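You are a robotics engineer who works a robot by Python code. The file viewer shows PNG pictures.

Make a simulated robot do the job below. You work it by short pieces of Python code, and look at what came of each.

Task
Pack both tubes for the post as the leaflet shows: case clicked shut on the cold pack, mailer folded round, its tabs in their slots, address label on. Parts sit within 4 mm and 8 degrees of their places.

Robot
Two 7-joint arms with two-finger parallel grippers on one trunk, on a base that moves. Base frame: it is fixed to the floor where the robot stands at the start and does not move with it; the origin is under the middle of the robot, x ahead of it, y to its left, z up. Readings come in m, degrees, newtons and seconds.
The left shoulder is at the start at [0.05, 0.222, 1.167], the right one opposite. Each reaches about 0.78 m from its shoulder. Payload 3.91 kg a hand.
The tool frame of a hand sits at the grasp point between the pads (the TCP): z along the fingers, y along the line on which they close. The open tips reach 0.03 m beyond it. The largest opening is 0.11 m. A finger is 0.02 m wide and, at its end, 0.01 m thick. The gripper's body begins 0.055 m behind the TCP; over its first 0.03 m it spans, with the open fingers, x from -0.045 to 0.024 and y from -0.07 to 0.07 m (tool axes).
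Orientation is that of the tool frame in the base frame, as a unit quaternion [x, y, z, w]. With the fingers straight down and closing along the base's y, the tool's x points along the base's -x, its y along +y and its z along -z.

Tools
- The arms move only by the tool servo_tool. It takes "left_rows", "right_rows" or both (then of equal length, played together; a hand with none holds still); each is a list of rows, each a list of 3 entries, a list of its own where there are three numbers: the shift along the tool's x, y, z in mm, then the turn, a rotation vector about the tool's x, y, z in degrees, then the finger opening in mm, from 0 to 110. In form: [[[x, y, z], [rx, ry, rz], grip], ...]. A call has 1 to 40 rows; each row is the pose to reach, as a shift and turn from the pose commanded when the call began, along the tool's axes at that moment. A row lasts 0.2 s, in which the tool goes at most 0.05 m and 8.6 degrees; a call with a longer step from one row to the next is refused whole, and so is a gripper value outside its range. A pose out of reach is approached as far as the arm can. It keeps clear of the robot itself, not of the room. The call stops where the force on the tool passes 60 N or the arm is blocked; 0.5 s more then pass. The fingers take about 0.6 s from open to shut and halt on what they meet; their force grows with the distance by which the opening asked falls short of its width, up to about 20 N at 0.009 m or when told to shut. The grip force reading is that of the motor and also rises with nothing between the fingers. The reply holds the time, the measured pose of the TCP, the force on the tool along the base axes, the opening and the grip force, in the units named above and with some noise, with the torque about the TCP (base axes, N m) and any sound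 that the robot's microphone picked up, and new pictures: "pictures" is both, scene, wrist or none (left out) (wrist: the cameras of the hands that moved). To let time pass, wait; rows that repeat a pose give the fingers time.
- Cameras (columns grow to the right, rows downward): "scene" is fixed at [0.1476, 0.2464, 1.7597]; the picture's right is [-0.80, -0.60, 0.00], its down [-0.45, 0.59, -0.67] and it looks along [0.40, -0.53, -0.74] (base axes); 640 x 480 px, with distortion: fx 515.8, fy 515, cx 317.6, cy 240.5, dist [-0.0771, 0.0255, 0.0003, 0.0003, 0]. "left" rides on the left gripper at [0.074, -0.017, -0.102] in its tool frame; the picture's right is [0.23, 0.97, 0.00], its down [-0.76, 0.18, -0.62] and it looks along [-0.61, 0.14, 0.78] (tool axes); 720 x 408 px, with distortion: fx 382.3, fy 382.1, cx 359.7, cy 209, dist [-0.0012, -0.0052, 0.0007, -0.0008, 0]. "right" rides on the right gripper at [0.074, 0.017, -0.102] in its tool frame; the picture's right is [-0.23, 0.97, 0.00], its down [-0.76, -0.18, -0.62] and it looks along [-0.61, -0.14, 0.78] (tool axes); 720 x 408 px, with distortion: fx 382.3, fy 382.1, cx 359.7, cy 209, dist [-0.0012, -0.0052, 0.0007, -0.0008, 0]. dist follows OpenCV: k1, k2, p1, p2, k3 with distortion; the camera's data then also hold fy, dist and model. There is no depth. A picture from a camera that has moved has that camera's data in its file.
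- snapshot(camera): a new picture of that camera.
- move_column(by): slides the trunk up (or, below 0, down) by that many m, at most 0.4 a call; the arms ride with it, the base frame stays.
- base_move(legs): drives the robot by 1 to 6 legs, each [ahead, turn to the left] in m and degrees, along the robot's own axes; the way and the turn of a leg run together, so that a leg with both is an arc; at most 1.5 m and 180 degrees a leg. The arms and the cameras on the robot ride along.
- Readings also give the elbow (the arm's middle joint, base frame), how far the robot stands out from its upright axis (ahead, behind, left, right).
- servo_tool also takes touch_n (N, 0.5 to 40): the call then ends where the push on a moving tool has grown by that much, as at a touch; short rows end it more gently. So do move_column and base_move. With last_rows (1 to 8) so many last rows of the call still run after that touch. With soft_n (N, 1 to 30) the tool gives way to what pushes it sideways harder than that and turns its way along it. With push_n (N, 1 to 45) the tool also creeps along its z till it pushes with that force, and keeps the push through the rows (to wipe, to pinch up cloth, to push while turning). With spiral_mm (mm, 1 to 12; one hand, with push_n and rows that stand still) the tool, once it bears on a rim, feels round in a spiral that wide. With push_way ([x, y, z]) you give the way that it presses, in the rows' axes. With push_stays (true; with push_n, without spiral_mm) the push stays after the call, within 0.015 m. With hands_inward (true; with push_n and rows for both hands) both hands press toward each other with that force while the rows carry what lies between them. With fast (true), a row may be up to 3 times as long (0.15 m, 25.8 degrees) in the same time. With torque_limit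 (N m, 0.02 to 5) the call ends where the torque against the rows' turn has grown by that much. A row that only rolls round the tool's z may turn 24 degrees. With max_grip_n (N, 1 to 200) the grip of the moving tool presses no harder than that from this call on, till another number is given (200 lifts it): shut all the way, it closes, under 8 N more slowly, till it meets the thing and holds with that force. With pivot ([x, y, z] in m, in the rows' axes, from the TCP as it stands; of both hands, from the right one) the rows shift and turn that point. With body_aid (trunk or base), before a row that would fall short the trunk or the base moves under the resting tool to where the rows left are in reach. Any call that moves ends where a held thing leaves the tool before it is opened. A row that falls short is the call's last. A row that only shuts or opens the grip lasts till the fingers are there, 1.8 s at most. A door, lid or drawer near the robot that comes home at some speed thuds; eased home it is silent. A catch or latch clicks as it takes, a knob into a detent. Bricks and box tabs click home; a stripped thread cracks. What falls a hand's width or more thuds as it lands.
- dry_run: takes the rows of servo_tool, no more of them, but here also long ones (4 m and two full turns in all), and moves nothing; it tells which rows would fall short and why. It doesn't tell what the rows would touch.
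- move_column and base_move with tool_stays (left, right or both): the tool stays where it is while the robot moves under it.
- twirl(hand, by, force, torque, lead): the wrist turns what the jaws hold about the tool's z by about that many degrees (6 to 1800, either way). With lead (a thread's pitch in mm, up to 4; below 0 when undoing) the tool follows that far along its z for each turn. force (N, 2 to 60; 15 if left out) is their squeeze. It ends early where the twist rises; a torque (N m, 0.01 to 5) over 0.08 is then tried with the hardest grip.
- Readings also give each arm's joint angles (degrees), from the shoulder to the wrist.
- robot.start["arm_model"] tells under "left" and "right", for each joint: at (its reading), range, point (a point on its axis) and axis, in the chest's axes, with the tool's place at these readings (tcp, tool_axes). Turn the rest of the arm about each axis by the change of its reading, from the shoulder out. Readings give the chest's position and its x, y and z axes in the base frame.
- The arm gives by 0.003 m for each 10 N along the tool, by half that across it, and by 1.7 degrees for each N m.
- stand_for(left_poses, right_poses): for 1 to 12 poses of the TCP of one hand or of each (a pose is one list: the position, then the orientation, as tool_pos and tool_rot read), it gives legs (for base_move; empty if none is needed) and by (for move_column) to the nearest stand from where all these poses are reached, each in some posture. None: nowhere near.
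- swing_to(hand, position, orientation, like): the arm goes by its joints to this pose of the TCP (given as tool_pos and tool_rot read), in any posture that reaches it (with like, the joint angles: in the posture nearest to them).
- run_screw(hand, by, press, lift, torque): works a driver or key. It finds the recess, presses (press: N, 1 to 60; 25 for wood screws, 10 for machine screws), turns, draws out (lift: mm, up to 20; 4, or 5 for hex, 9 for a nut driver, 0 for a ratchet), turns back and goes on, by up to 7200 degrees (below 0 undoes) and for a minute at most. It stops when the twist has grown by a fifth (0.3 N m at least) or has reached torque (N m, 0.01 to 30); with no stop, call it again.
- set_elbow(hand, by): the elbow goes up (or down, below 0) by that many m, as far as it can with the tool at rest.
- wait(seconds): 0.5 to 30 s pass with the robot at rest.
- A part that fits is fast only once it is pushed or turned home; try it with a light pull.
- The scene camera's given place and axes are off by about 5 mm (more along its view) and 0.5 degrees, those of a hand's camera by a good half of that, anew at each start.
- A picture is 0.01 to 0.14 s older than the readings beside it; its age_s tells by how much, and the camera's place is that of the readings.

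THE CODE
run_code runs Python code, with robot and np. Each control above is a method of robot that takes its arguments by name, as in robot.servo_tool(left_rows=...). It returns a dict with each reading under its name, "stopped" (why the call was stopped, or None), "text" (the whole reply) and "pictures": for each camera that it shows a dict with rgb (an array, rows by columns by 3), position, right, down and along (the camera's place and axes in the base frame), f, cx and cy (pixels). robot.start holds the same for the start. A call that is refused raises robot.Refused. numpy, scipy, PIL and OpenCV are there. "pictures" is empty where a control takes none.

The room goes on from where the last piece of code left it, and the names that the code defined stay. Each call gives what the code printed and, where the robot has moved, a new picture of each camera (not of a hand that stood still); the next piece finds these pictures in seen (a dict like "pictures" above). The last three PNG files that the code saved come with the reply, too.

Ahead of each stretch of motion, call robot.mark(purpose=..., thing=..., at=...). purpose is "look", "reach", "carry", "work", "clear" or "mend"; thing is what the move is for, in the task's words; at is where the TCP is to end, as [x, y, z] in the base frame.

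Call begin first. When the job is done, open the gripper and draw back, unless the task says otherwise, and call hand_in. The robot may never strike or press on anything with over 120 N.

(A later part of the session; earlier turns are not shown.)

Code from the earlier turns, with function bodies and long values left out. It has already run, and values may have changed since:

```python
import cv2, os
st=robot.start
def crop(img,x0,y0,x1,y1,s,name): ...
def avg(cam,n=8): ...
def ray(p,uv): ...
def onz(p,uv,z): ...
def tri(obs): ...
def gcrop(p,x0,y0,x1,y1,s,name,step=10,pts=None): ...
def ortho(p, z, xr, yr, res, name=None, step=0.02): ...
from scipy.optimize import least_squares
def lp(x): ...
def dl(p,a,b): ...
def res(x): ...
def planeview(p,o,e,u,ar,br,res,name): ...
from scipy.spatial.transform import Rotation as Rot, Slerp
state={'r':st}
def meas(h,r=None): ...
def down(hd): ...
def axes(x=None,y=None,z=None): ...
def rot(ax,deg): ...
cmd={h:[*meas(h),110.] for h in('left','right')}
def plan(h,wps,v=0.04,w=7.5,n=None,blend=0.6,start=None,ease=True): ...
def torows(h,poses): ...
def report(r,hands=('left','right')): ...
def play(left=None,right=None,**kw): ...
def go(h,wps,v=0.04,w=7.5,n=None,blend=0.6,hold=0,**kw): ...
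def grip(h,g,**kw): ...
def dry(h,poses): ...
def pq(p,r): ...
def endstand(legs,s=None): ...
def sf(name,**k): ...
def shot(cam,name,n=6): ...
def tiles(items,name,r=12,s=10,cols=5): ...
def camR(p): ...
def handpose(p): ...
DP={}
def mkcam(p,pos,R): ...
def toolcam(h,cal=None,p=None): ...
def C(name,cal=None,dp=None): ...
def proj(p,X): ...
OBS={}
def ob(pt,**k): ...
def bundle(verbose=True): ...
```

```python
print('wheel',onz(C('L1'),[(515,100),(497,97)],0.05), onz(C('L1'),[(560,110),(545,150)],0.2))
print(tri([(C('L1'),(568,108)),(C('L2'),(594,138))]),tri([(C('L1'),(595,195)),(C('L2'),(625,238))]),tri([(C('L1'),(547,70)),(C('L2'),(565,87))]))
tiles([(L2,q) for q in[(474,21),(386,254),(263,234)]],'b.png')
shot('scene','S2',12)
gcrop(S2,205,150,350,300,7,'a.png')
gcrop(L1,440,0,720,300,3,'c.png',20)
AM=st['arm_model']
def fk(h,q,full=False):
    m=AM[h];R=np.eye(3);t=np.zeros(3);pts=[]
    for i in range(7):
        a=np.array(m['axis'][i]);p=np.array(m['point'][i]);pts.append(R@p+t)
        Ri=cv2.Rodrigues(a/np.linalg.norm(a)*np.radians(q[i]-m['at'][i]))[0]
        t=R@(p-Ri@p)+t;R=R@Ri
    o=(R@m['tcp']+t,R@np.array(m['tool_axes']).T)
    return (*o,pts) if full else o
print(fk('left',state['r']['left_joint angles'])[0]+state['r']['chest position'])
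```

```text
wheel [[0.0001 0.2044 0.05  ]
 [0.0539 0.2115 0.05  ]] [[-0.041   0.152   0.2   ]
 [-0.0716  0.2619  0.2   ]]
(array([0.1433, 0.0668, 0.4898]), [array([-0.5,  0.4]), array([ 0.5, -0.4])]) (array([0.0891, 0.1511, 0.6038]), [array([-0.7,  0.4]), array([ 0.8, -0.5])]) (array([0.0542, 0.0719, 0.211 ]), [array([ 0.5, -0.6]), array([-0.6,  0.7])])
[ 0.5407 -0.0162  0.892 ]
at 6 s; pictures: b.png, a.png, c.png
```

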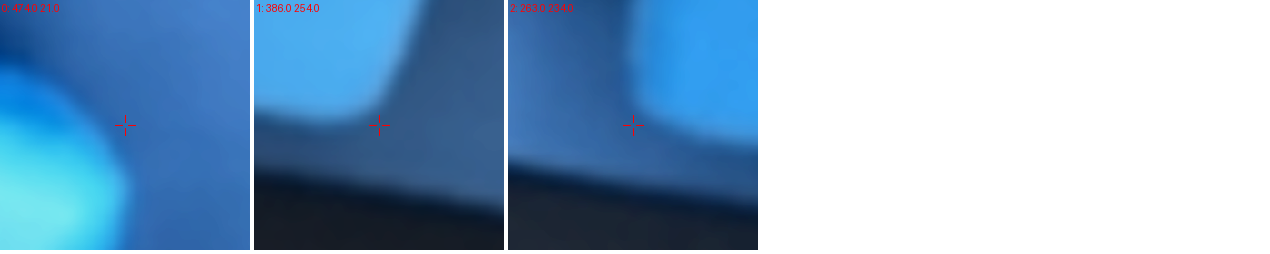

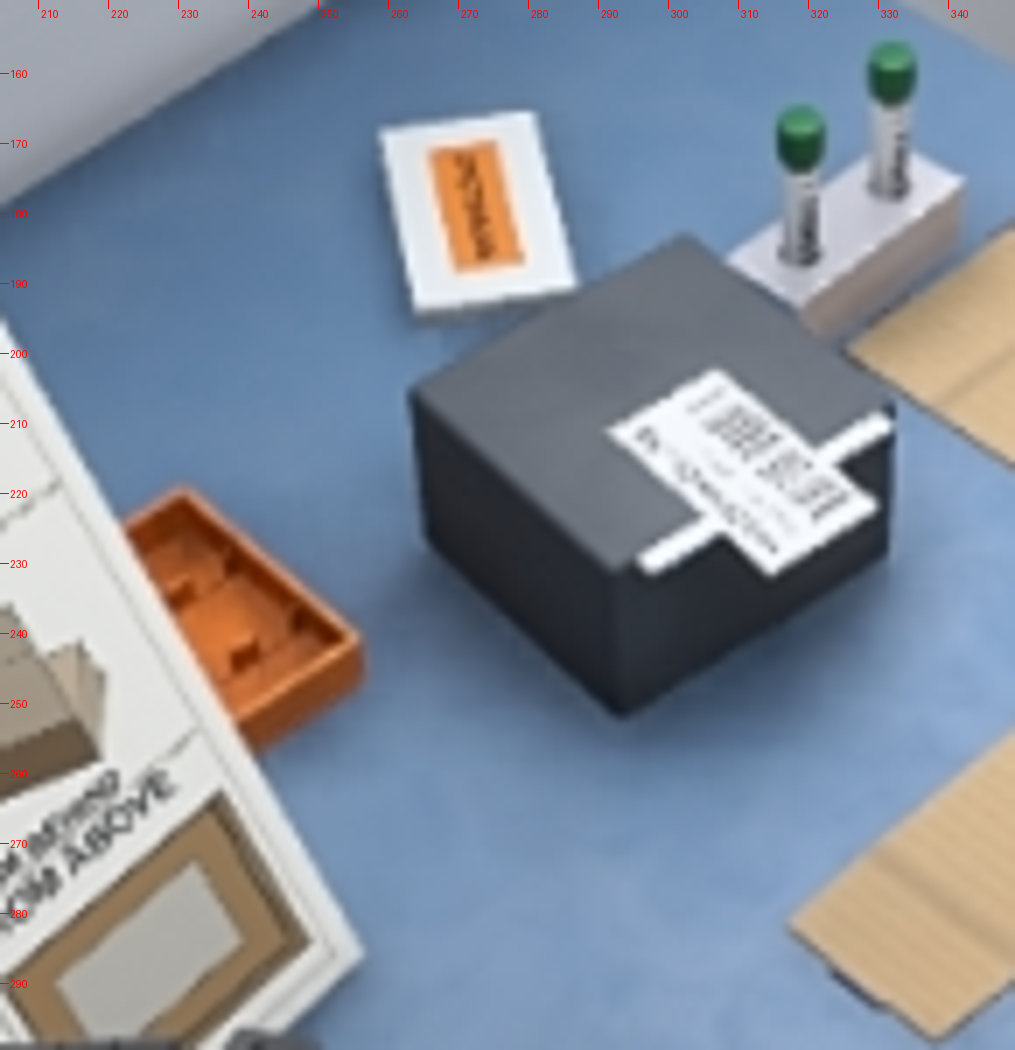

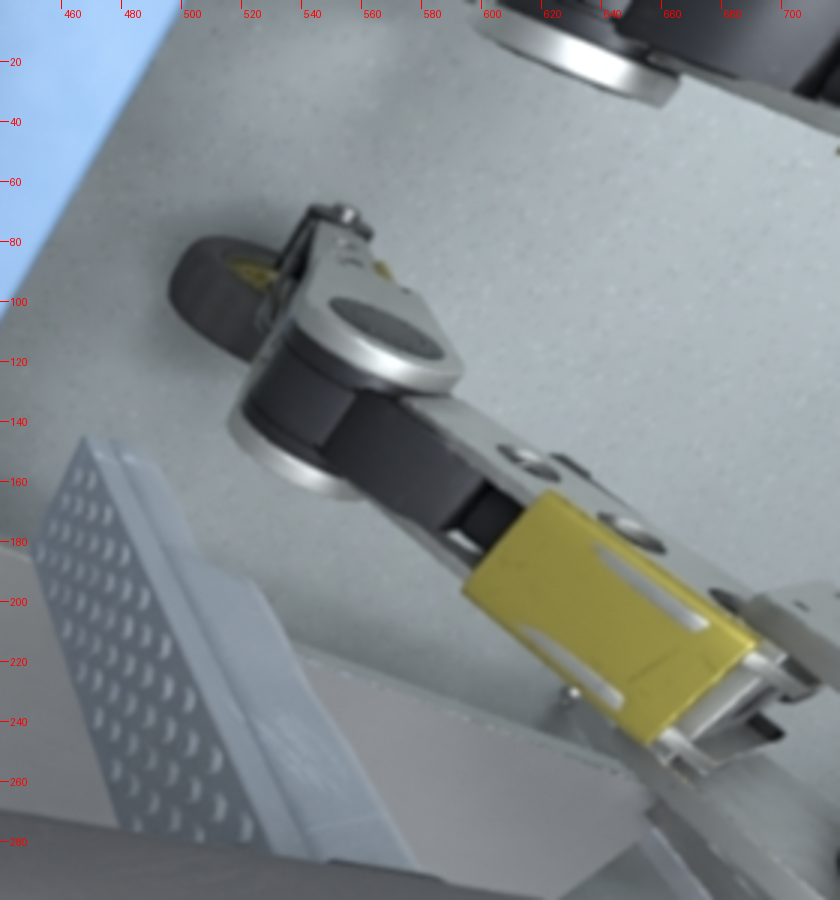

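```python
ZT=.858;c=C('S2')
def vert(c,bot,top,z0=ZT):
    B=onz(c,[bot],z0)[0];zs=np.arange(z0,z0+.3,.0002);e=np.linalg.norm(proj(c,np.c_[np.tile(B[:2],(len(zs),1)),zs])-top,axis=1);return B,round(zs[e.argmin()],4),round(e.min(),1)
for b,t in[((265,227),(262.5,205)),((293,252),(292.5,231)),((331.5,228),(332.3,207.5)),((256.3,246.5),(256,240))]:print(vert(c,b,t))
print('disp',onz(c,[(262.5,205),(292.5,231),(332.3,207.5),(302,182.7)],.932))
print('label',onz(c,[(290.7,211),(306.8,202.2),(330,221.7),(314.7,231.7)],.934))
print('tray',onz(c,[(230.5,219),(256,240),(238,252)],.879))
print('lid',onz(c,[(258.5,168),(280.7,165.3),(287,190.3),(263.7,193.7)],.866))
print('rack',vert(c,(341.7,182.5),(342.3,175)),onz(c,[(342.3,175),(319,193.3),(308.3,186.5),(319,186.5),(331.7,177)],.885))
print('tubes',vert(c,(319,186.5),(318.8,166.5),.885),vert(c,(331.7,177),(332,157.5),.885))
print('leaflet BR',onz(c,[(256.7,286),(96.5,434.5)],.862))
P,R=handpose(L2);X=onz(C('L2'),[(476,22),(385.5,255),(262,235)],.8717);print(R.inv().apply(X-P))
def ik(h,pos,R,stand,q0=None,tries=6,seed=0):
    # stand: x,y,heading,chest z
    Rb=rot([0,0,1],stand[2]);p=Rb.inv().apply(np.array(pos)-[stand[0],stand[1],stand[3]]);Rt=(Rb.inv()*R).as_matrix()
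    lo,hi=np.array(AM[h]['range']).T;lo=lo+4;hi=hi-4;rng=np.random.default_rng(seed);q0=np.array(AM[h]['at'] if q0 is None else q0,float);best=None
    for k in range(tries):
        qs=np.clip(q0+(0 if k==0 else rng.normal(0,1,7)*[30,20,30,20,60,40,120]),lo+1,hi-1)
        def f(q):
            a,b=fk(h,q);return np.r_[(a-p)*1000,cv2.Rodrigues(b@Rt.T)[0].ravel()*200,(q-q0)[:6]*.01]
        s=least_squares(f,qs,bounds=(lo,hi),max_nfev=60);e=np.linalg.norm(s.fun[:6])
        if best is None or e<best[0]:best=(round(e,1),s.x.round(0))
        if e<1:break
    return best
for stand in[(.24,-.36,-5,1.167),(.27,-.33,-5,1.167),(.24,-.36,5,1.167),(.2,-.42,10,1.167)]:
    print(stand)
    for nm,h,p,r in[('Lmail','left',[.49,-.553,.895],down(-97)),('Ltray','left',[.77,-.28,.895],down(170)),('Ltray2','left',[.77,-.28,.895],down(-10)),('Rlid','right',[.855,-.495,.89],down(-40)),('Rmail','right',[.49,-.553,.93],down(-97)),('Rmail2','right',[.49,-.553,.93],down(83))]:
        print('  ',nm,ik(h,p,r,stand,tries=3))
```

```text
(array([ 0.7557, -0.3623,  0.858 ]), np.float64(0.9316), np.float64(0.1))
(array([ 0.6527, -0.3407,  0.858 ]), np.float64(0.9286), np.float64(0.7))
(array([ 0.6261, -0.4549,  0.858 ]), np.float64(0.9266), np.float64(0.2))
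(array([ 0.7313, -0.3029,  0.858 ]), np.float64(0.8804), np.float64(0.6))
disp [[ 0.7555 -0.3618  0.932 ]
 [ 0.6496 -0.3393  0.932 ]
 [ 0.6227 -0.4507  0.932 ]
 [ 0.73   -0.4762  0.932 ]]
label [[ 0.6902 -0.3837  0.934 ]
 [ 0.6785 -0.4281  0.934 ]
 [ 0.5994 -0.4095  0.934 ]
 [ 0.6084 -0.3651  0.934 ]]
tray [[ 0.8246 -0.3189  0.879 ]
 [ 0.7313 -0.3047  0.879 ]
 [ 0.7398 -0.2532  0.879 ]]
lid [[ 0.9055 -0.5108  0.866 ]
 [ 0.8652 -0.5546  0.866 ]
 [ 0.7894 -0.488   0.866 ]
 [ 0.8287 -0.443   0.866 ]]
rack (array([ 0.6999, -0.6031,  0.858 ]), np.float64(0.8838), np.float64(0.3)) [[ 0.6986 -0.6022  0.885 ]
 [ 0.7054 -0.5113  0.885 ]
 [ 0.7418 -0.5153  0.885 ]
 [ 0.7203 -0.5313  0.885 ]
 [ 0.7158 -0.5797  0.885 ]]
tubes (array([ 0.7203, -0.5313,  0.885 ]), np.float64(0.95), np.float64(0.3)) (array([ 0.7158, -0.5797,  0.885 ]), np.float64(0.9486), np.float64(0.2))
leaflet BR [[ 0.6529 -0.2153  0.862 ]
 [ 0.6641  0.2046  0.862 ]]
[[ 0.0539  0.0276  0.0206]
 [-0.0495  0.0283  0.0207]
 [-0.05   -0.0289  0.0208]]
(0.24, -0.36, -5, 1.167)
   Lmail (np.float64(0.0), array([  85.,  -19., -102.,   86.,  -94.,   79.,   14.]))
   Ltray (np.float64(0.0), array([  92.,   24., -109.,   75.,  -84.,   73., -135.]))
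   Ltray2 (np.float64(0.0), array([  92.,   24., -109.,   75.,  -84.,   73.,   45.]))
   Rlid (np.float64(8.0), array([ 83., -17., 123.,   8.,  56.,  78.,  45.]))
   Rmail (np.float64(108.5), array([128., -19., 143., 140.,  86.,  60.,  -9.]))
   Rmail2 (np.float64(108.7), array([127., -19., 143., 140.,  88.,  60., 168.]))
(0.27, -0.33, -5, 1.167)
   Lmail (np.float64(20.6), array([  67.,  -19.,  -90.,   88., -113.,   92.,   13.]))
   Ltray (np.float64(0.0), array([  90.,   23., -106.,   82.,  -87.,   74., -126.]))
   Ltray2 (np.float64(0.0), array([  94.,   22., -111.,   82.,  -83.,   71.,   53.]))
   Rlid (np.float64(0.0), array([ 63., -19.,  21.,  40., 152.,  99.,  37.]))
   Rmail (np.float64(85.7), array([128., -19., 143., 140.,  82.,  55.,  -6.]))
   Rmail2 (np.float64(86.8), array([126., -19., 143., 140.,  87.,  56., 168.]))
(0.24, -0.36, 5, 1.167)
   Lmail (np.float64(29.4), array([  66.,  -19.,  -90.,   88., -113.,   91.,    4.]))
   Ltray (np.float64(0.0), array([  89.,    7., -106.,   60.,  -83.,   76., -143.]))
   Ltray2 (np.float64(0.0), array([  89.,    7., -106.,   60.,  -83.,   75.,   37.]))
   Rlid (np.float64(0.0), array([ 96., -19., 135.,  43.,  52.,  67.,  31.]))
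   Rmail (np.float64(78.8), array([129., -19., 143., 140.,  82.,  53.,   5.]))
   Rmail2 (np.float64(87.2), array([122., -19., 143., 140.,  94.,  56., 168.]))
(0.2, -0.42, 10, 1.167)
   Lmail (np.float64(2.1), array([  69.,  -19.,  -90.,   84., -110.,   94.,   -5.]))
   Ltray (np.float64(0.0), array([  87.,   -3., -108.,   34.,  -76.,   77., -164.]))
   Ltray2 (np.float64(0.0), array([  87.,   -3., -108.,   34.,  -76.,   77.,   16.]))
   Rlid (np.float64(1.9), array([ 79.,  -7.,  57.,   8., 122.,  83.,  50.]))
   Rmail (np.float64(100.3), array([129., -19., 143., 140.,  86.,  58.,   7.]))
   Rmail2 (np.float64(109.7), array([121., -19., 143., 140.,  99.,  62., 168.]))
at 6 s; pictures: none, as the robot has not moved
```

```python
NAT=[90,30,-100,90,-80,80,0]
MH=-97.5 # heading of the mailer's long axis, to the right
def lean(hd,deg):
    # fingers down, camera toward heading hd, hand's body leaned by deg toward the camera's side
    return down(hd)*rot([0,1,0],-deg)
print(lean(-90,30).apply([0,0,1]))
for stand in[(.2,-.39,-35,1.167),(.2,-.39,-28,1.167),(.18,-.42,-30,1.167)]:
    print(stand)
    for nm,h,p,r in[('Lmail','left',[.49,-.553,.895],down(MH)),('Lmailhi','left',[.49,-.553,1.0],down(MH)),('Ltray','left',[.78,-.285,.895],down(170)),('Llid','left',[.848,-.499,.89],down(-40)),('Llidhi','left',[.848,-.499,1.0],down(-40)),('Lflap','left',[.52,-.35,.89],down(MH)),('Rtube','right',[.70,-.53,.93],lean(0,-60)),('Rtubepl','right',[.49,-.57,.91],lean(MH,30)),('Rmail','right',[.49,-.553,.93],down(MH)),('Rflap2','right',[.66,-.63,.89],down(0))]:
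        print('  ',nm,ik(h,p,r,stand,NAT,tries=3))
```

```text
[ 0.     0.5   -0.866]
(0.2, -0.39, -35, 1.167)
   Lmail (np.float64(0.0), array([  87.,   22., -104.,  115.,  -99.,   78.,   32.]))
   Lmailhi (np.float64(0.0), array([100.,  23., -95., 117., -82.,  85.,  31.]))
   Ltray (np.float64(0.0), array([  96.,   74., -113.,   96.,  -90.,   73., -133.]))
   Llid (np.float64(0.0), array([  86.,   29., -103.,   47.,  -83.,   77.,   13.]))
   Llidhi (np.float64(0.0), array([  97.,   31., -101.,   50.,  -81.,   88.,   14.]))
   Lflap (np.float64(22.2), array([  65.,   66.,  -89.,  140., -109.,   85.,   12.]))
   Rtube (np.float64(0.0), array([  97.,   -9., -125.,   87., -160.,   47.,  112.]))
   Rtubepl (np.float64(0.0), array([ 79.,  28., -95., 107., -82.,  60., 136.]))
   Rmail (np.float64(0.0), array([ 100.,    7., -109.,  107.,  -85.,   71.,  159.]))
   Rflap2 (np.float64(0.0), array([  85.,   -9., -103.,   46.,  -85.,   78.,   21.]))
(0.2, -0.39, -28, 1.167)
   Lmail (np.float64(0.0), array([  88.,   14., -104.,  109.,  -97.,   77.,   27.]))
   Lmailhi (np.float64(0.0), array([ 98.,  15., -93., 111., -83.,  86.,  26.]))
   Ltray (np.float64(0.0), array([  92.,   61., -109.,   89.,  -89.,   73., -134.]))
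   Llid (np.float64(0.0), array([  84.,   11., -101.,   25.,  -81.,   79.,    2.]))
   Llidhi (np.float64(0.0), array([  95.,   14., -100.,   32.,  -80.,   89.,    5.]))
   Lflap (np.float64(3.2), array([  82.,   58., -105.,  140., -109.,   80.,   15.]))
   Rtube (np.float64(0.1), array([ 107.,  -10., -137.,   94., -160.,   48.,  131.]))
   Rtubepl (np.float64(0.0), array([ 81.,  37., -98., 114., -83.,  56., 141.]))
   Rmail (np.float64(0.0), array([ 107.,   12., -115.,  113.,  -82.,   64.,  164.]))
   Rflap2 (np.float64(0.0), array([  86.,    3., -103.,   60.,  -86.,   77.,   29.]))
(0.18, -0.42, -30, 1.167)
   Lmail (np.float64(0.0), array([  87.,   23., -103.,  115.,  -99.,   78.,   26.]))
   Lmailhi (np.float64(0.0), array([ 97.,  25., -92., 117., -84.,  88.,  25.]))
   Ltray (np.float64(0.0), array([  91.,   67., -108.,   86.,  -88.,   74., -141.]))
   Llid (np.float64(0.0), array([  84.,   19., -102.,   30.,  -81.,   79.,    1.]))
   Llidhi (np.float64(0.0), array([  95.,   21., -101.,   35.,  -80.,   89.,    3.]))
   Lflap (np.float64(8.3), array([  85.,   69., -108.,  140., -108.,   77.,    6.]))
   Rtube (np.float64(0.0), array([  88.,   -5., -116.,   85., -160.,   53.,  101.]))
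   Rtubepl (np.float64(0.0), array([ 79.,  27., -96., 108., -85.,  58., 143.]))
   Rmail (np.float64(0.0), array([  99.,    6., -107.,  105.,  -85.,   72.,  164.]))
   Rflap2 (np.float64(0.0), array([  85.,   -8., -103.,   46.,  -85.,   78.,   24.]))
at 6 s; pictures: none, as the robot has not moved
```

```python
SA=np.array([.19,-.41,-33.])
def tobody(p,r,s):
    Rb=rot([0,0,1],-s[2]);return Rb.apply(np.array(p)-[s[0],s[1],0]),Rb*r
pl,rl=tobody([.585,-.565,1.02],down(MH),SA); pr,rr=tobody([.37,-.79,1.09],lean(40,-60),SA);print(pl,pr)
qr=ik('right',pr,rr,(0,0,0,1.167),[50,50,-70,110,-90,50,60]);print(qr)
robot.mark(purpose='carry',thing='cold pack',at=[.49,-.553,.895])
go('left',[([.541,-.016,.94],None,None),(pl,rl,None)])
shot('left','L3');shot('scene','S3')
```

```text
[0.4157 0.0851 1.02  ] [ 0.3579 -0.2207  1.09  ]
(np.float64(0.0), array([ 63.,  92., -60., 126., -41.,  49., -57.]))
t 7.4 stopped: None {"left joints allow a turn about the tool's z of": [180.0, -190.0]}
  left [0.415  0.0851 1.0203] err mm [-0.7 -0.   0.3] deg [0.2 0.  0.1] F [0.1, -1.2, -1.3] T [0.03, 0.01, 0.01] open 0.0572 20.1 q [118.2, 25.9, -115.9, 103.8, -67.6, 73.1, 4.2]
L3 cam in tool [ 0.0732 -0.0168 -0.1019] [-0.6076  0.141   0.7816]
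at 7 s; pictures: scene, left
```

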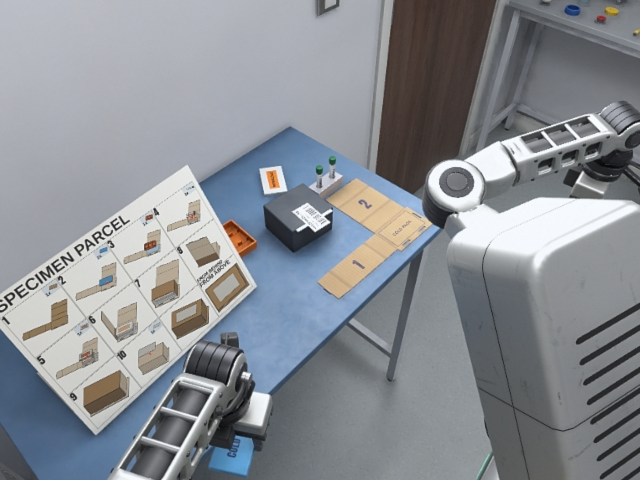

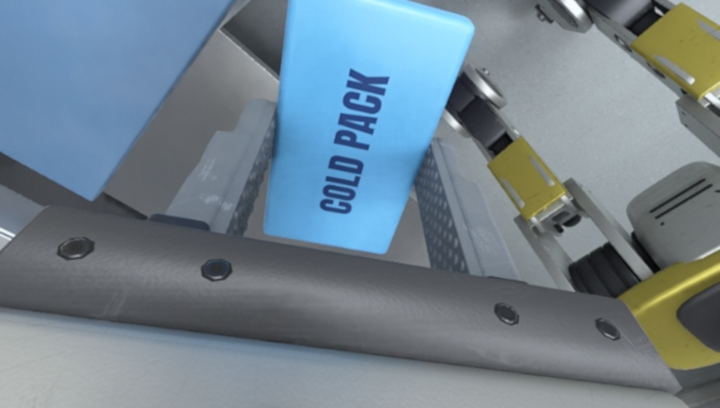

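```python
def fl(a): return [float(x) for x in a]
def sync(r,hands=('left','right')):
    for h in hands: cmd[h]=[*meas(h,r),cmd[h][2]]
robot.mark(purpose='reach',thing='tubes',at=fl(pr))
r=robot.swing_to(hand='right',position=fl(pr),orientation=fl(rr.as_quat()),like=fl(qr[1]))
cmd['right']=[pr,rr,110.];report(r);print(r['stands out'],r['chest position'])
```

```text
Traceback (most recent call last):
  File "code20", line 6, in <module>
    r=robot.swing_to(hand='right',position=fl(pr),orientation=fl(rr.as_quat()),like=fl(qr[1]))
Refused: it found no way there; nothing moved
at 7 s; pictures: scene
```

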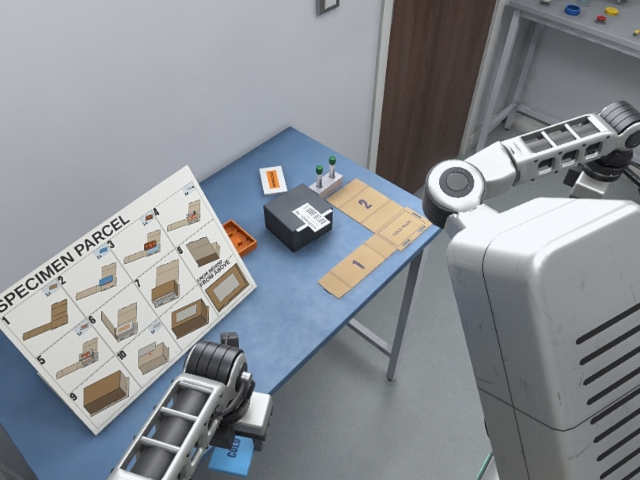

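```python
qc=np.array(state['r']['right_joint angles'])
def swingcheck(h,qa,qb):
    P=np.array([fk(h,qa+(qb-qa)*t)[0] for t in np.linspace(0,1,21)]);d=P[-1]-P[0];t=np.clip((P-P[0])@d/(d@d),0,1)
    return round(np.linalg.norm(P-P[0]-t[:,None]*d,axis=1).max(),3),round(min(P[0,2],P[-1,2])-P[:,2].min(),3)
print(swingcheck('right',qc,qr[1]))
for pw,hd,tl in[([.37,-.79,1.09],40,-60),([.42,-.79,1.1],40,-70),([.45,-.80,1.1],30,-70),([.45,-.80,1.13],25,-75)]:
    pr,rr=tobody(pw,lean(hd,tl),SA)
    for q0 in([0,40,0,110,-90,50,60],[20,60,-20,110,-70,50,0]):
        e,q=ik('right',pr,rr,(0,0,0,1.167),q0);print(pw,hd,tl,pr,e,q,swingcheck('right',qc,q))
```

```text
(np.float64(0.407), np.float64(0.0))
[0.37, -0.79, 1.09] 40 -60 [ 0.3579 -0.2207  1.09  ] 0.0 [ 10.  57.  13. 126. -69.  79. -34.] (np.float64(0.288), np.float64(0.0))
[0.37, -0.79, 1.09] 40 -60 [ 0.3579 -0.2207  1.09  ] 0.0 [ -1.  77.  13. 126. -55.  60. -45.] (np.float64(0.324), np.float64(0.0))
[0.42, -0.79, 1.1] 40 -70 [ 0.3999 -0.1934  1.1   ] 0.0 [ 19.  49.   3. 119. -71.  73. -37.] (np.float64(0.299), np.float64(0.0))
[0.42, -0.79, 1.1] 40 -70 [ 0.3999 -0.1934  1.1   ] 0.0 [ 20.  63.  -6. 119. -61.  61. -43.] (np.float64(0.33), np.float64(0.0))
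[0.45, -0.8, 1.1] 30 -70 [ 0.4305 -0.1855  1.1   ] 0.0 [ 22.  49.  -1. 121. -82.  66. -27.] (np.float64(0.316), np.float64(0.0))
[0.45, -0.8, 1.1] 30 -70 [ 0.4305 -0.1855  1.1   ] 0.0 [ 23.  60.  -9. 121. -75.  55. -30.] (np.float64(0.342), np.float64(0.0))
[0.45, -0.8, 1.13] 25 -75 [ 0.4305 -0.1855  1.13  ] 0.0 [ 21.  49.   2. 125. -85.  61. -21.] (np.float64(0.315), np.float64(0.0))
[0.45, -0.8, 1.13] 25 -75 [ 0.4305 -0.1855  1.13  ] 0.0 [ 23.  63.  -7. 125. -76.  47. -24.] (np.float64(0.345), np.float64(0.0))
at 7 s; pictures: none, as the robot has not moved
```

```python
B=lambda p,r:(*tobody(p,r,SA),110.)
w0=B([.42,-.79,1.1],lean(30,-65));w1=B([.70,-.59,.95],lean(25,-60));w2=B([.49,-.57,.92],lean(MH,30));w3=B([.49,-.553,.93],down(-7))
print(np.degrees((w0[1]*cmd['right'][1].inv()).as_rotvec()))
r=robot.dry_run(right_rows=torows('right',[w0]));print({k:v for k,v in r.items() if k!='pictures'})
dry('right',[w0,w1,w2]);dry('right',[w0,w3])
for pm,hd,tl in[([.36,-.60,1.13],-50,-75),([.38,-.55,1.15],-40,-90),([.36,-.5,1.1],-50,-45)]:
    m=(np.array(pm),lean(hd,tl),110.);print(pm,np.degrees((m[1]*cmd['right'][1].inv()).magnitude()),np.degrees((m[1]*w0[1].inv()).magnitude()))
    dry('right',[m,w0,w1,w2]);dry('right',[m,w0,w3])
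```

```text
[  65.1748   39.9392 -102.3039]
{'stopped': None, 'text': 'right hand would fall short: row 1 (row 1: joint 6, 7 at its end (1 is at the shoulder); short by 0.114 m and 34.0 degrees; another posture of the arm reaches the last pose; with body_aid the robot looks for a place from which the rows are in reach)', 'right hand would fall short': 'row 1 (row 1: joint 6, 7 at its end (1 is at the shoulder); short by 0.114 m and 34.0 degrees; another posture of the arm reaches the last pose; with body_aid the robot looks for a place from which the rows are in reach)'}
right hand would fall short: row 1, 2, 3 (row 1: joint 6, 7 at its end (1 is at the shoulder); short by 0.114 m and 34.0 degrees; another posture of the arm reaches the last pose; with body_aid the robot looks for a place from which the rows are in reach)
right hand would fall short: row 1, 2 (row 1: joint 6, 7 at its end (1 is at the shoulder); short by 0.114 m and 34.0 degrees; another posture of the arm reaches the last pose; with body_aid the robot looks for a place from which the rows are in reach)
[0.36, -0.6, 1.13] 140.82018670267084 113.28837895465682
right hand would fall short: row 2, 3, 4 (row 2: joint 3, 5 at its end (1 is at the shoulder); short by 0.25 m and 154.0 degrees; another posture of the arm reaches the last pose; with body_aid the robot looks for a place from which the rows are in reach)
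right hand would fall short: row 2, 3 (row 2: joint 3, 5 at its end (1 is at the shoulder); short by 0.25 m and 154.0 degrees; another posture of the arm reaches the last pose; with body_aid the robot looks for a place from which the rows are in reach)
[0.38, -0.55, 1.15] 152.00910928221717 105.14478459988919
right hand would fall short: row 2, 3, 4 (row 2: the arm would meet the robot's body; short by 0.298 m and 221.0 degrees; another posture of the arm reaches the last pose; with body_aid the robot looks for a place from which the rows are in reach)
right hand would fall short: row 2, 3 (row 2: the arm would meet the robot's body; short by 0.298 m and 221.0 degrees; another posture of the arm reaches the last pose; with body_aid the robot looks for a place from which the rows are in reach)
[0.36, -0.5, 1.1] 134.03519865313106 114.14848862092637
right hand would fall short: row 2, 3, 4 (row 2: joint 2, 6 at its end (1 is at the shoulder); short by 0.184 m and 149.0 degrees; another posture of the arm reaches the last pose; with body_aid the robot looks for a place from which the rows are in reach)
right hand would fall short: row 2, 3 (row 2: joint 2, 6 at its end (1 is at the shoulder); short by 0.184 m and 149.0 degrees; another posture of the arm reaches the last pose; with body_aid the robot looks for a place from which the rows are in reach)
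at 7 s; pictures: scene
```

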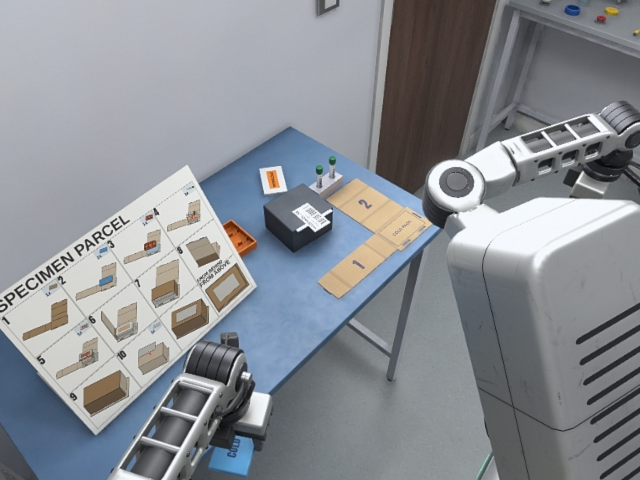

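```python
CH=np.array(state['r']['chest position'])
def fkw(h,q): 
    a,b=fk(h,q);return a+CH,Rot.from_matrix(b)
w0=B([.38,-.79,1.1],lean(35,-62))
e,qe=ik('right',w0[0],w0[1],(0,0,0,1.167),[30,60,-25,110,-70,50,0]);print(e,qe)
cands={}
for i,qm in enumerate([(qc+qe)/2,[25,20,20,95,0,25,5],[10,15,20,100,0,40,5],[20,10,10,80,0,50,5]]):
    qm=np.array(qm,float);ctrl=2*qm-(qc+qe)/2
    Q=[(1-t)**2*qc+2*t*(1-t)*ctrl+t*t*qe for t in np.linspace(0,1,201)]
    ps=[(*fkw('right',q),110.) for q in Q];cands[i]=ps
    L=sum(np.linalg.norm(a[0]-b[0]) for a,b in zip(ps,ps[1:]));A=sum(np.degrees((a[1]*b[1].inv()).magnitude()) for a,b in zip(ps,ps[1:]))
    PP=np.array([p[0] for p in ps]);print(i,round(L,2),round(A),PP.min(0),PP.max(0))
    dry('right',ps[10::10]+[w1,w2])
```

```text
0.0 [ 35.  95. -32. 128. -40.  42. -54.]
0 1.11 194 [-0.0508 -0.5555  1.0993] [ 0.3658 -0.1718  1.4202]
right hand would fall short: row 22 (row 22: joint 7 at its end (1 is at the shoulder); short by 0.054 m and 58.0 degrees; another posture of the arm reaches the last pose; with body_aid the robot looks for a place from which the rows are in reach)
1 0.99 400 [ 0.1254 -0.6053  1.0993] [ 0.5389 -0.2002  1.3051]
right hand would fall short: row 8, 17, 22 (row 8: joint 6 at its end (1 is at the shoulder); short by 0.051 m and 280.0 degrees; another posture of the arm reaches the last pose; with body_aid the robot looks for a place from which the rows are in reach)
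2 0.83 386 [ 0.1314 -0.5767  1.0982] [ 0.4883 -0.1792  1.2372]
right hand would fall short: row 8, 9, 10, 11, 12, 13, 14, 15, 16, 17, 18, 19, 20, 21, 22 (row 8: joint 6 at its end (1 is at the shoulder); short by 0.046 m and 273.0 degrees; another posture of the arm reaches the last pose; with body_aid the robot looks for a place from which the rows are in reach)
3 0.89 398 [ 0.1575 -0.5808  1.0527] [ 0.548  -0.2018  1.2301]
right hand would fall short: row 8 (row 8: joint 6 at its end (1 is at the shoulder); short by 0.056 m and 300.0 degrees; another posture of the arm reaches the last pose; with body_aid the robot looks for a place from which the rows are in reach)
at 7 s; pictures: scene
```

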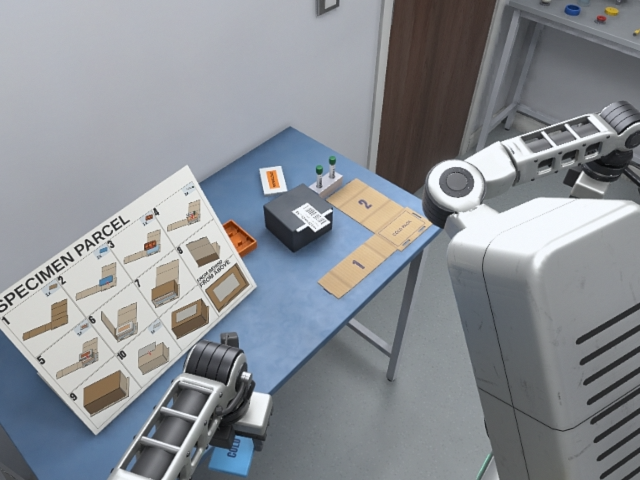

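```python
def torows(h,poses):
    P,R,_=cmd[h];out=[];prev=np.zeros(3)
    for p,r,g in poses:
        v=np.degrees((R.inv()*r).as_rotvec());n=np.linalg.norm(v)
        if n>1e-6:
            v2=v*(n-360)/n
            if np.linalg.norm(v2-prev)<np.linalg.norm(v-prev):v=v2
        prev=v;out.append([fl(R.inv().apply(p-P)*1000),fl(v),float(np.clip(g,0,110))])
    return out
from scipy.optimize import minimize
def jpath(qm,n=25):
    ctrl=2*qm-(qc+qe)/2;return np.array([(1-t)**2*qc+2*t*(1-t)*ctrl+t*t*qe for t in np.linspace(0,1,n)])
lo,hi=np.array(AM['right']['range']).T
def cost(qm):
    Q=jpath(qm);F=[fk('right',q) for q in Q];P=np.array([f[0] for f in F])
    dp=np.linalg.norm(np.diff(P,axis=0),axis=1)/.04;da=np.array([np.degrees(np.arccos(np.clip((np.trace(a[1]@b[1].T)-1)/2,-1,1))) for a,b in zip(F,F[1:])])/8
    return np.hypot(dp,da).sum()+100*np.clip(.45-np.hypot(P[:,0],P[:,1]),0,1)[:-4].sum()+np.clip(25-Q[:,5],0,99).sum()+np.clip(Q-hi+8,0,99).sum()+np.clip(lo+8-Q,0,99).sum()+100*np.clip(-.1-P[:,2],0,1).sum()
o=minimize(cost,(qc+qe)/2,method='Powell',options={'maxfev':2500});print(o.x,o.fun)
ps=[(*fkw('right',q),110.) for q in jpath(o.x,41)];PP=np.array([p[0] for p in ps]);print(PP[::5])
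pth=plan('right',[(p,r,110-65*i/39) for i,(p,r,g) in enumerate(ps[1:])],v=.045,w=8,blend=0);print(len(pth))
dry('right',pth[1::2][:-1]+[pth[-1]]+plan('right',[w1,w2],n=14,start=pth[-1]))
rw=np.array([a+b for a,b,_ in torows('right',pth)]);print(np.linalg.norm(np.diff(rw[:,3:],axis=0),axis=1).max())
```

```text
[ 33.0817  45.1554  36.2428  98.0642 -26.9798  98.7363 -20.8622] 31.6125855486391
[[ 0.1606 -0.553   1.1105]
 [ 0.0766 -0.5044  1.1537]
 [ 0.0941 -0.459   1.2469]
 [ 0.1818 -0.4114  1.2961]
 [ 0.278  -0.3618  1.2868]
 [ 0.3487 -0.3129  1.2429]
 [ 0.3847 -0.2674  1.1884]
 [ 0.3874 -0.2314  1.1371]
 [ 0.3658 -0.2146  1.0993]]
27
right hand would fall short: row 21, 22, 23, 24, 25, 26, 27 (row 21: the arm would meet the other arm; short by 0.009 m and 6.0 degrees; another posture of the arm reaches the last pose; with body_aid the robot looks for a place from which the rows are in reach)
9.73574835501786
at 7 s; pictures: scene
```

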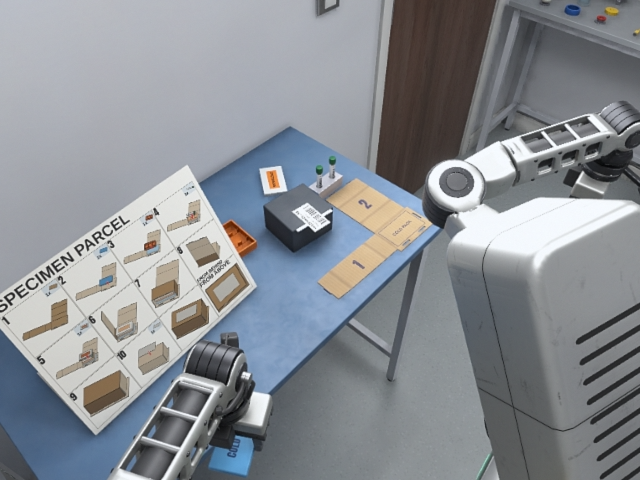

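```python
pth=plan('right',ps[1:],v=.045,w=6.7,blend=0);print(len(pth))
robot.mark(purpose='reach',thing='tubes',at=fl(pth[-1][0]))
r=play(right=pth);print(r['stands out'],r['chest position'],r['right_elbow'])
```

```text
32
t 14.3 stopped: None {"right joints allow a turn about the tool's z of": [210.0, -140.0]}
  right [ 0.3629 -0.2137  1.0996] err mm [-2.9  0.9  0.3] deg [-0.1 -0.3  0.1] F [-0.5, -0.4, 0.5] T [-0.03, 0.0, -0.03] open 0.1103 0.1 q [16.3, 41.7, 17.3, 128.7, -80.2, 90.3, -25.1]
[0.487, 0.293, 0.402, 0.494] [0.0004, 0.0005, 1.1674] [0.1294, -0.4242, 0.9613]
at 14 s; pictures: scene, right
```

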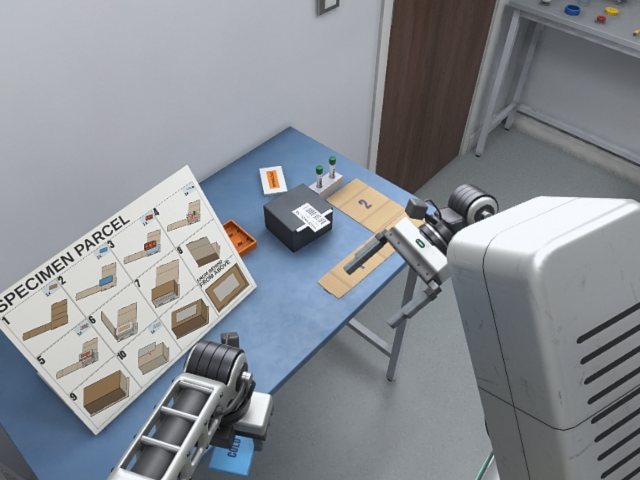

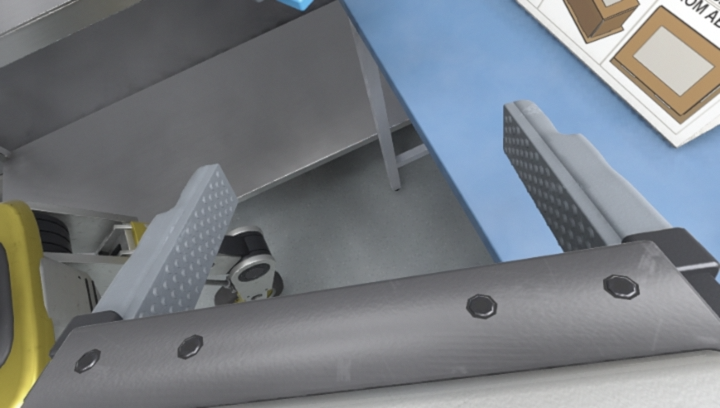

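```python
shot('right','R1')
robot.mark(purpose='carry',thing='cold pack',at=[.49,-.553,.895])
r=robot.base_move(legs=[[0,-65.3],[.452,0],[0,32.2]]);sync(r);report(r);print(r['robot x, y, heading'],r['chest position'])
shot('left','L4');shot('right','R2');shot('scene','S4');print(S4['position'])
```

```text
R1 cam in tool [ 0.0719  0.0163 -0.1027] [-0.6064 -0.1443  0.782 ]
t 21.5 stopped: None {}
  left [ 0.5907 -0.5516  1.0198] err mm [0. 0. 0.] deg [0. 0. 0.] F [-0.3, 0.8, -1.4] T [0.05, -0.03, -0.03] open 0.0572 19.6 q [118.0, 25.9, -115.9, 103.9, -67.8, 72.9, 4.5]
  right [ 0.3861 -0.7764  1.0996] err mm [0. 0. 0.] deg [0. 0. 0.] F [-0.4, 0.3, 0.5] T [-0.02, -0.01, -0.01] open 0.1103 0.1 q [16.3, 41.8, 17.4, 128.6, -79.9, 90.4, -25.2]
[0.1941, -0.401, -32.6] [0.1947, -0.4017, 1.1685]
L4 cam in tool [ 0.0744 -0.0168 -0.1043] [-0.6069  0.1441  0.7816]
R2 cam in tool [ 0.0735  0.0175 -0.1024] [-0.6081 -0.1413  0.7812]
[0.1476 0.2464 1.7597]
at 21 s; pictures: scene, right, left
```

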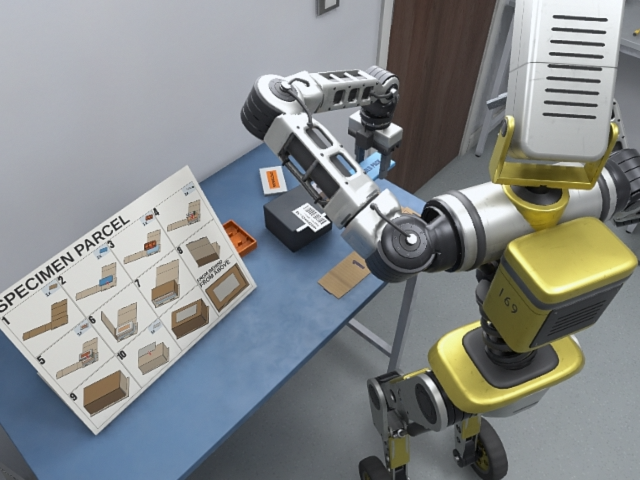

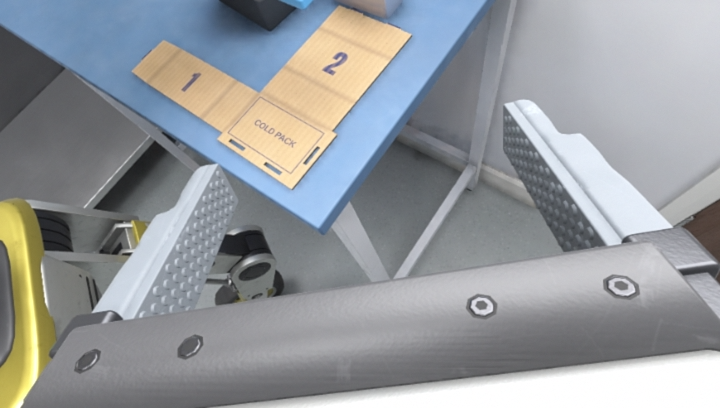

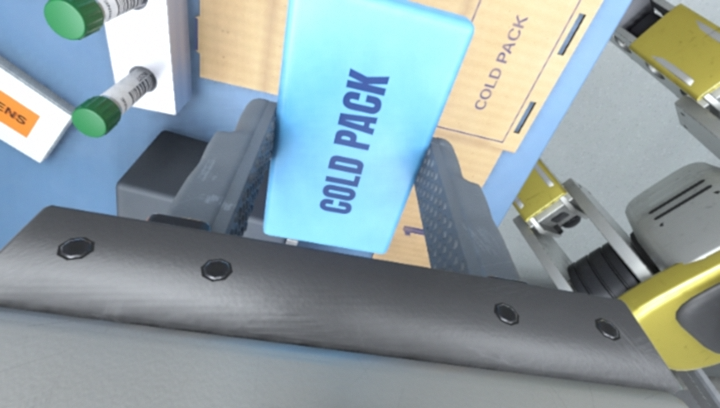

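```python
ortho(C('R2'),.861,(0.42,0.72),(-0.65,-.28),0.0003,'a.png')
ortho(C('L4'),.861,(0.42,0.72),(-0.65,-.28),0.0003,'b.png')
gcrop(R2,120,0,430,200,4.5,'c.png',20)
```

```text
at 21 s; pictures: a.png, b.png, c.png
```

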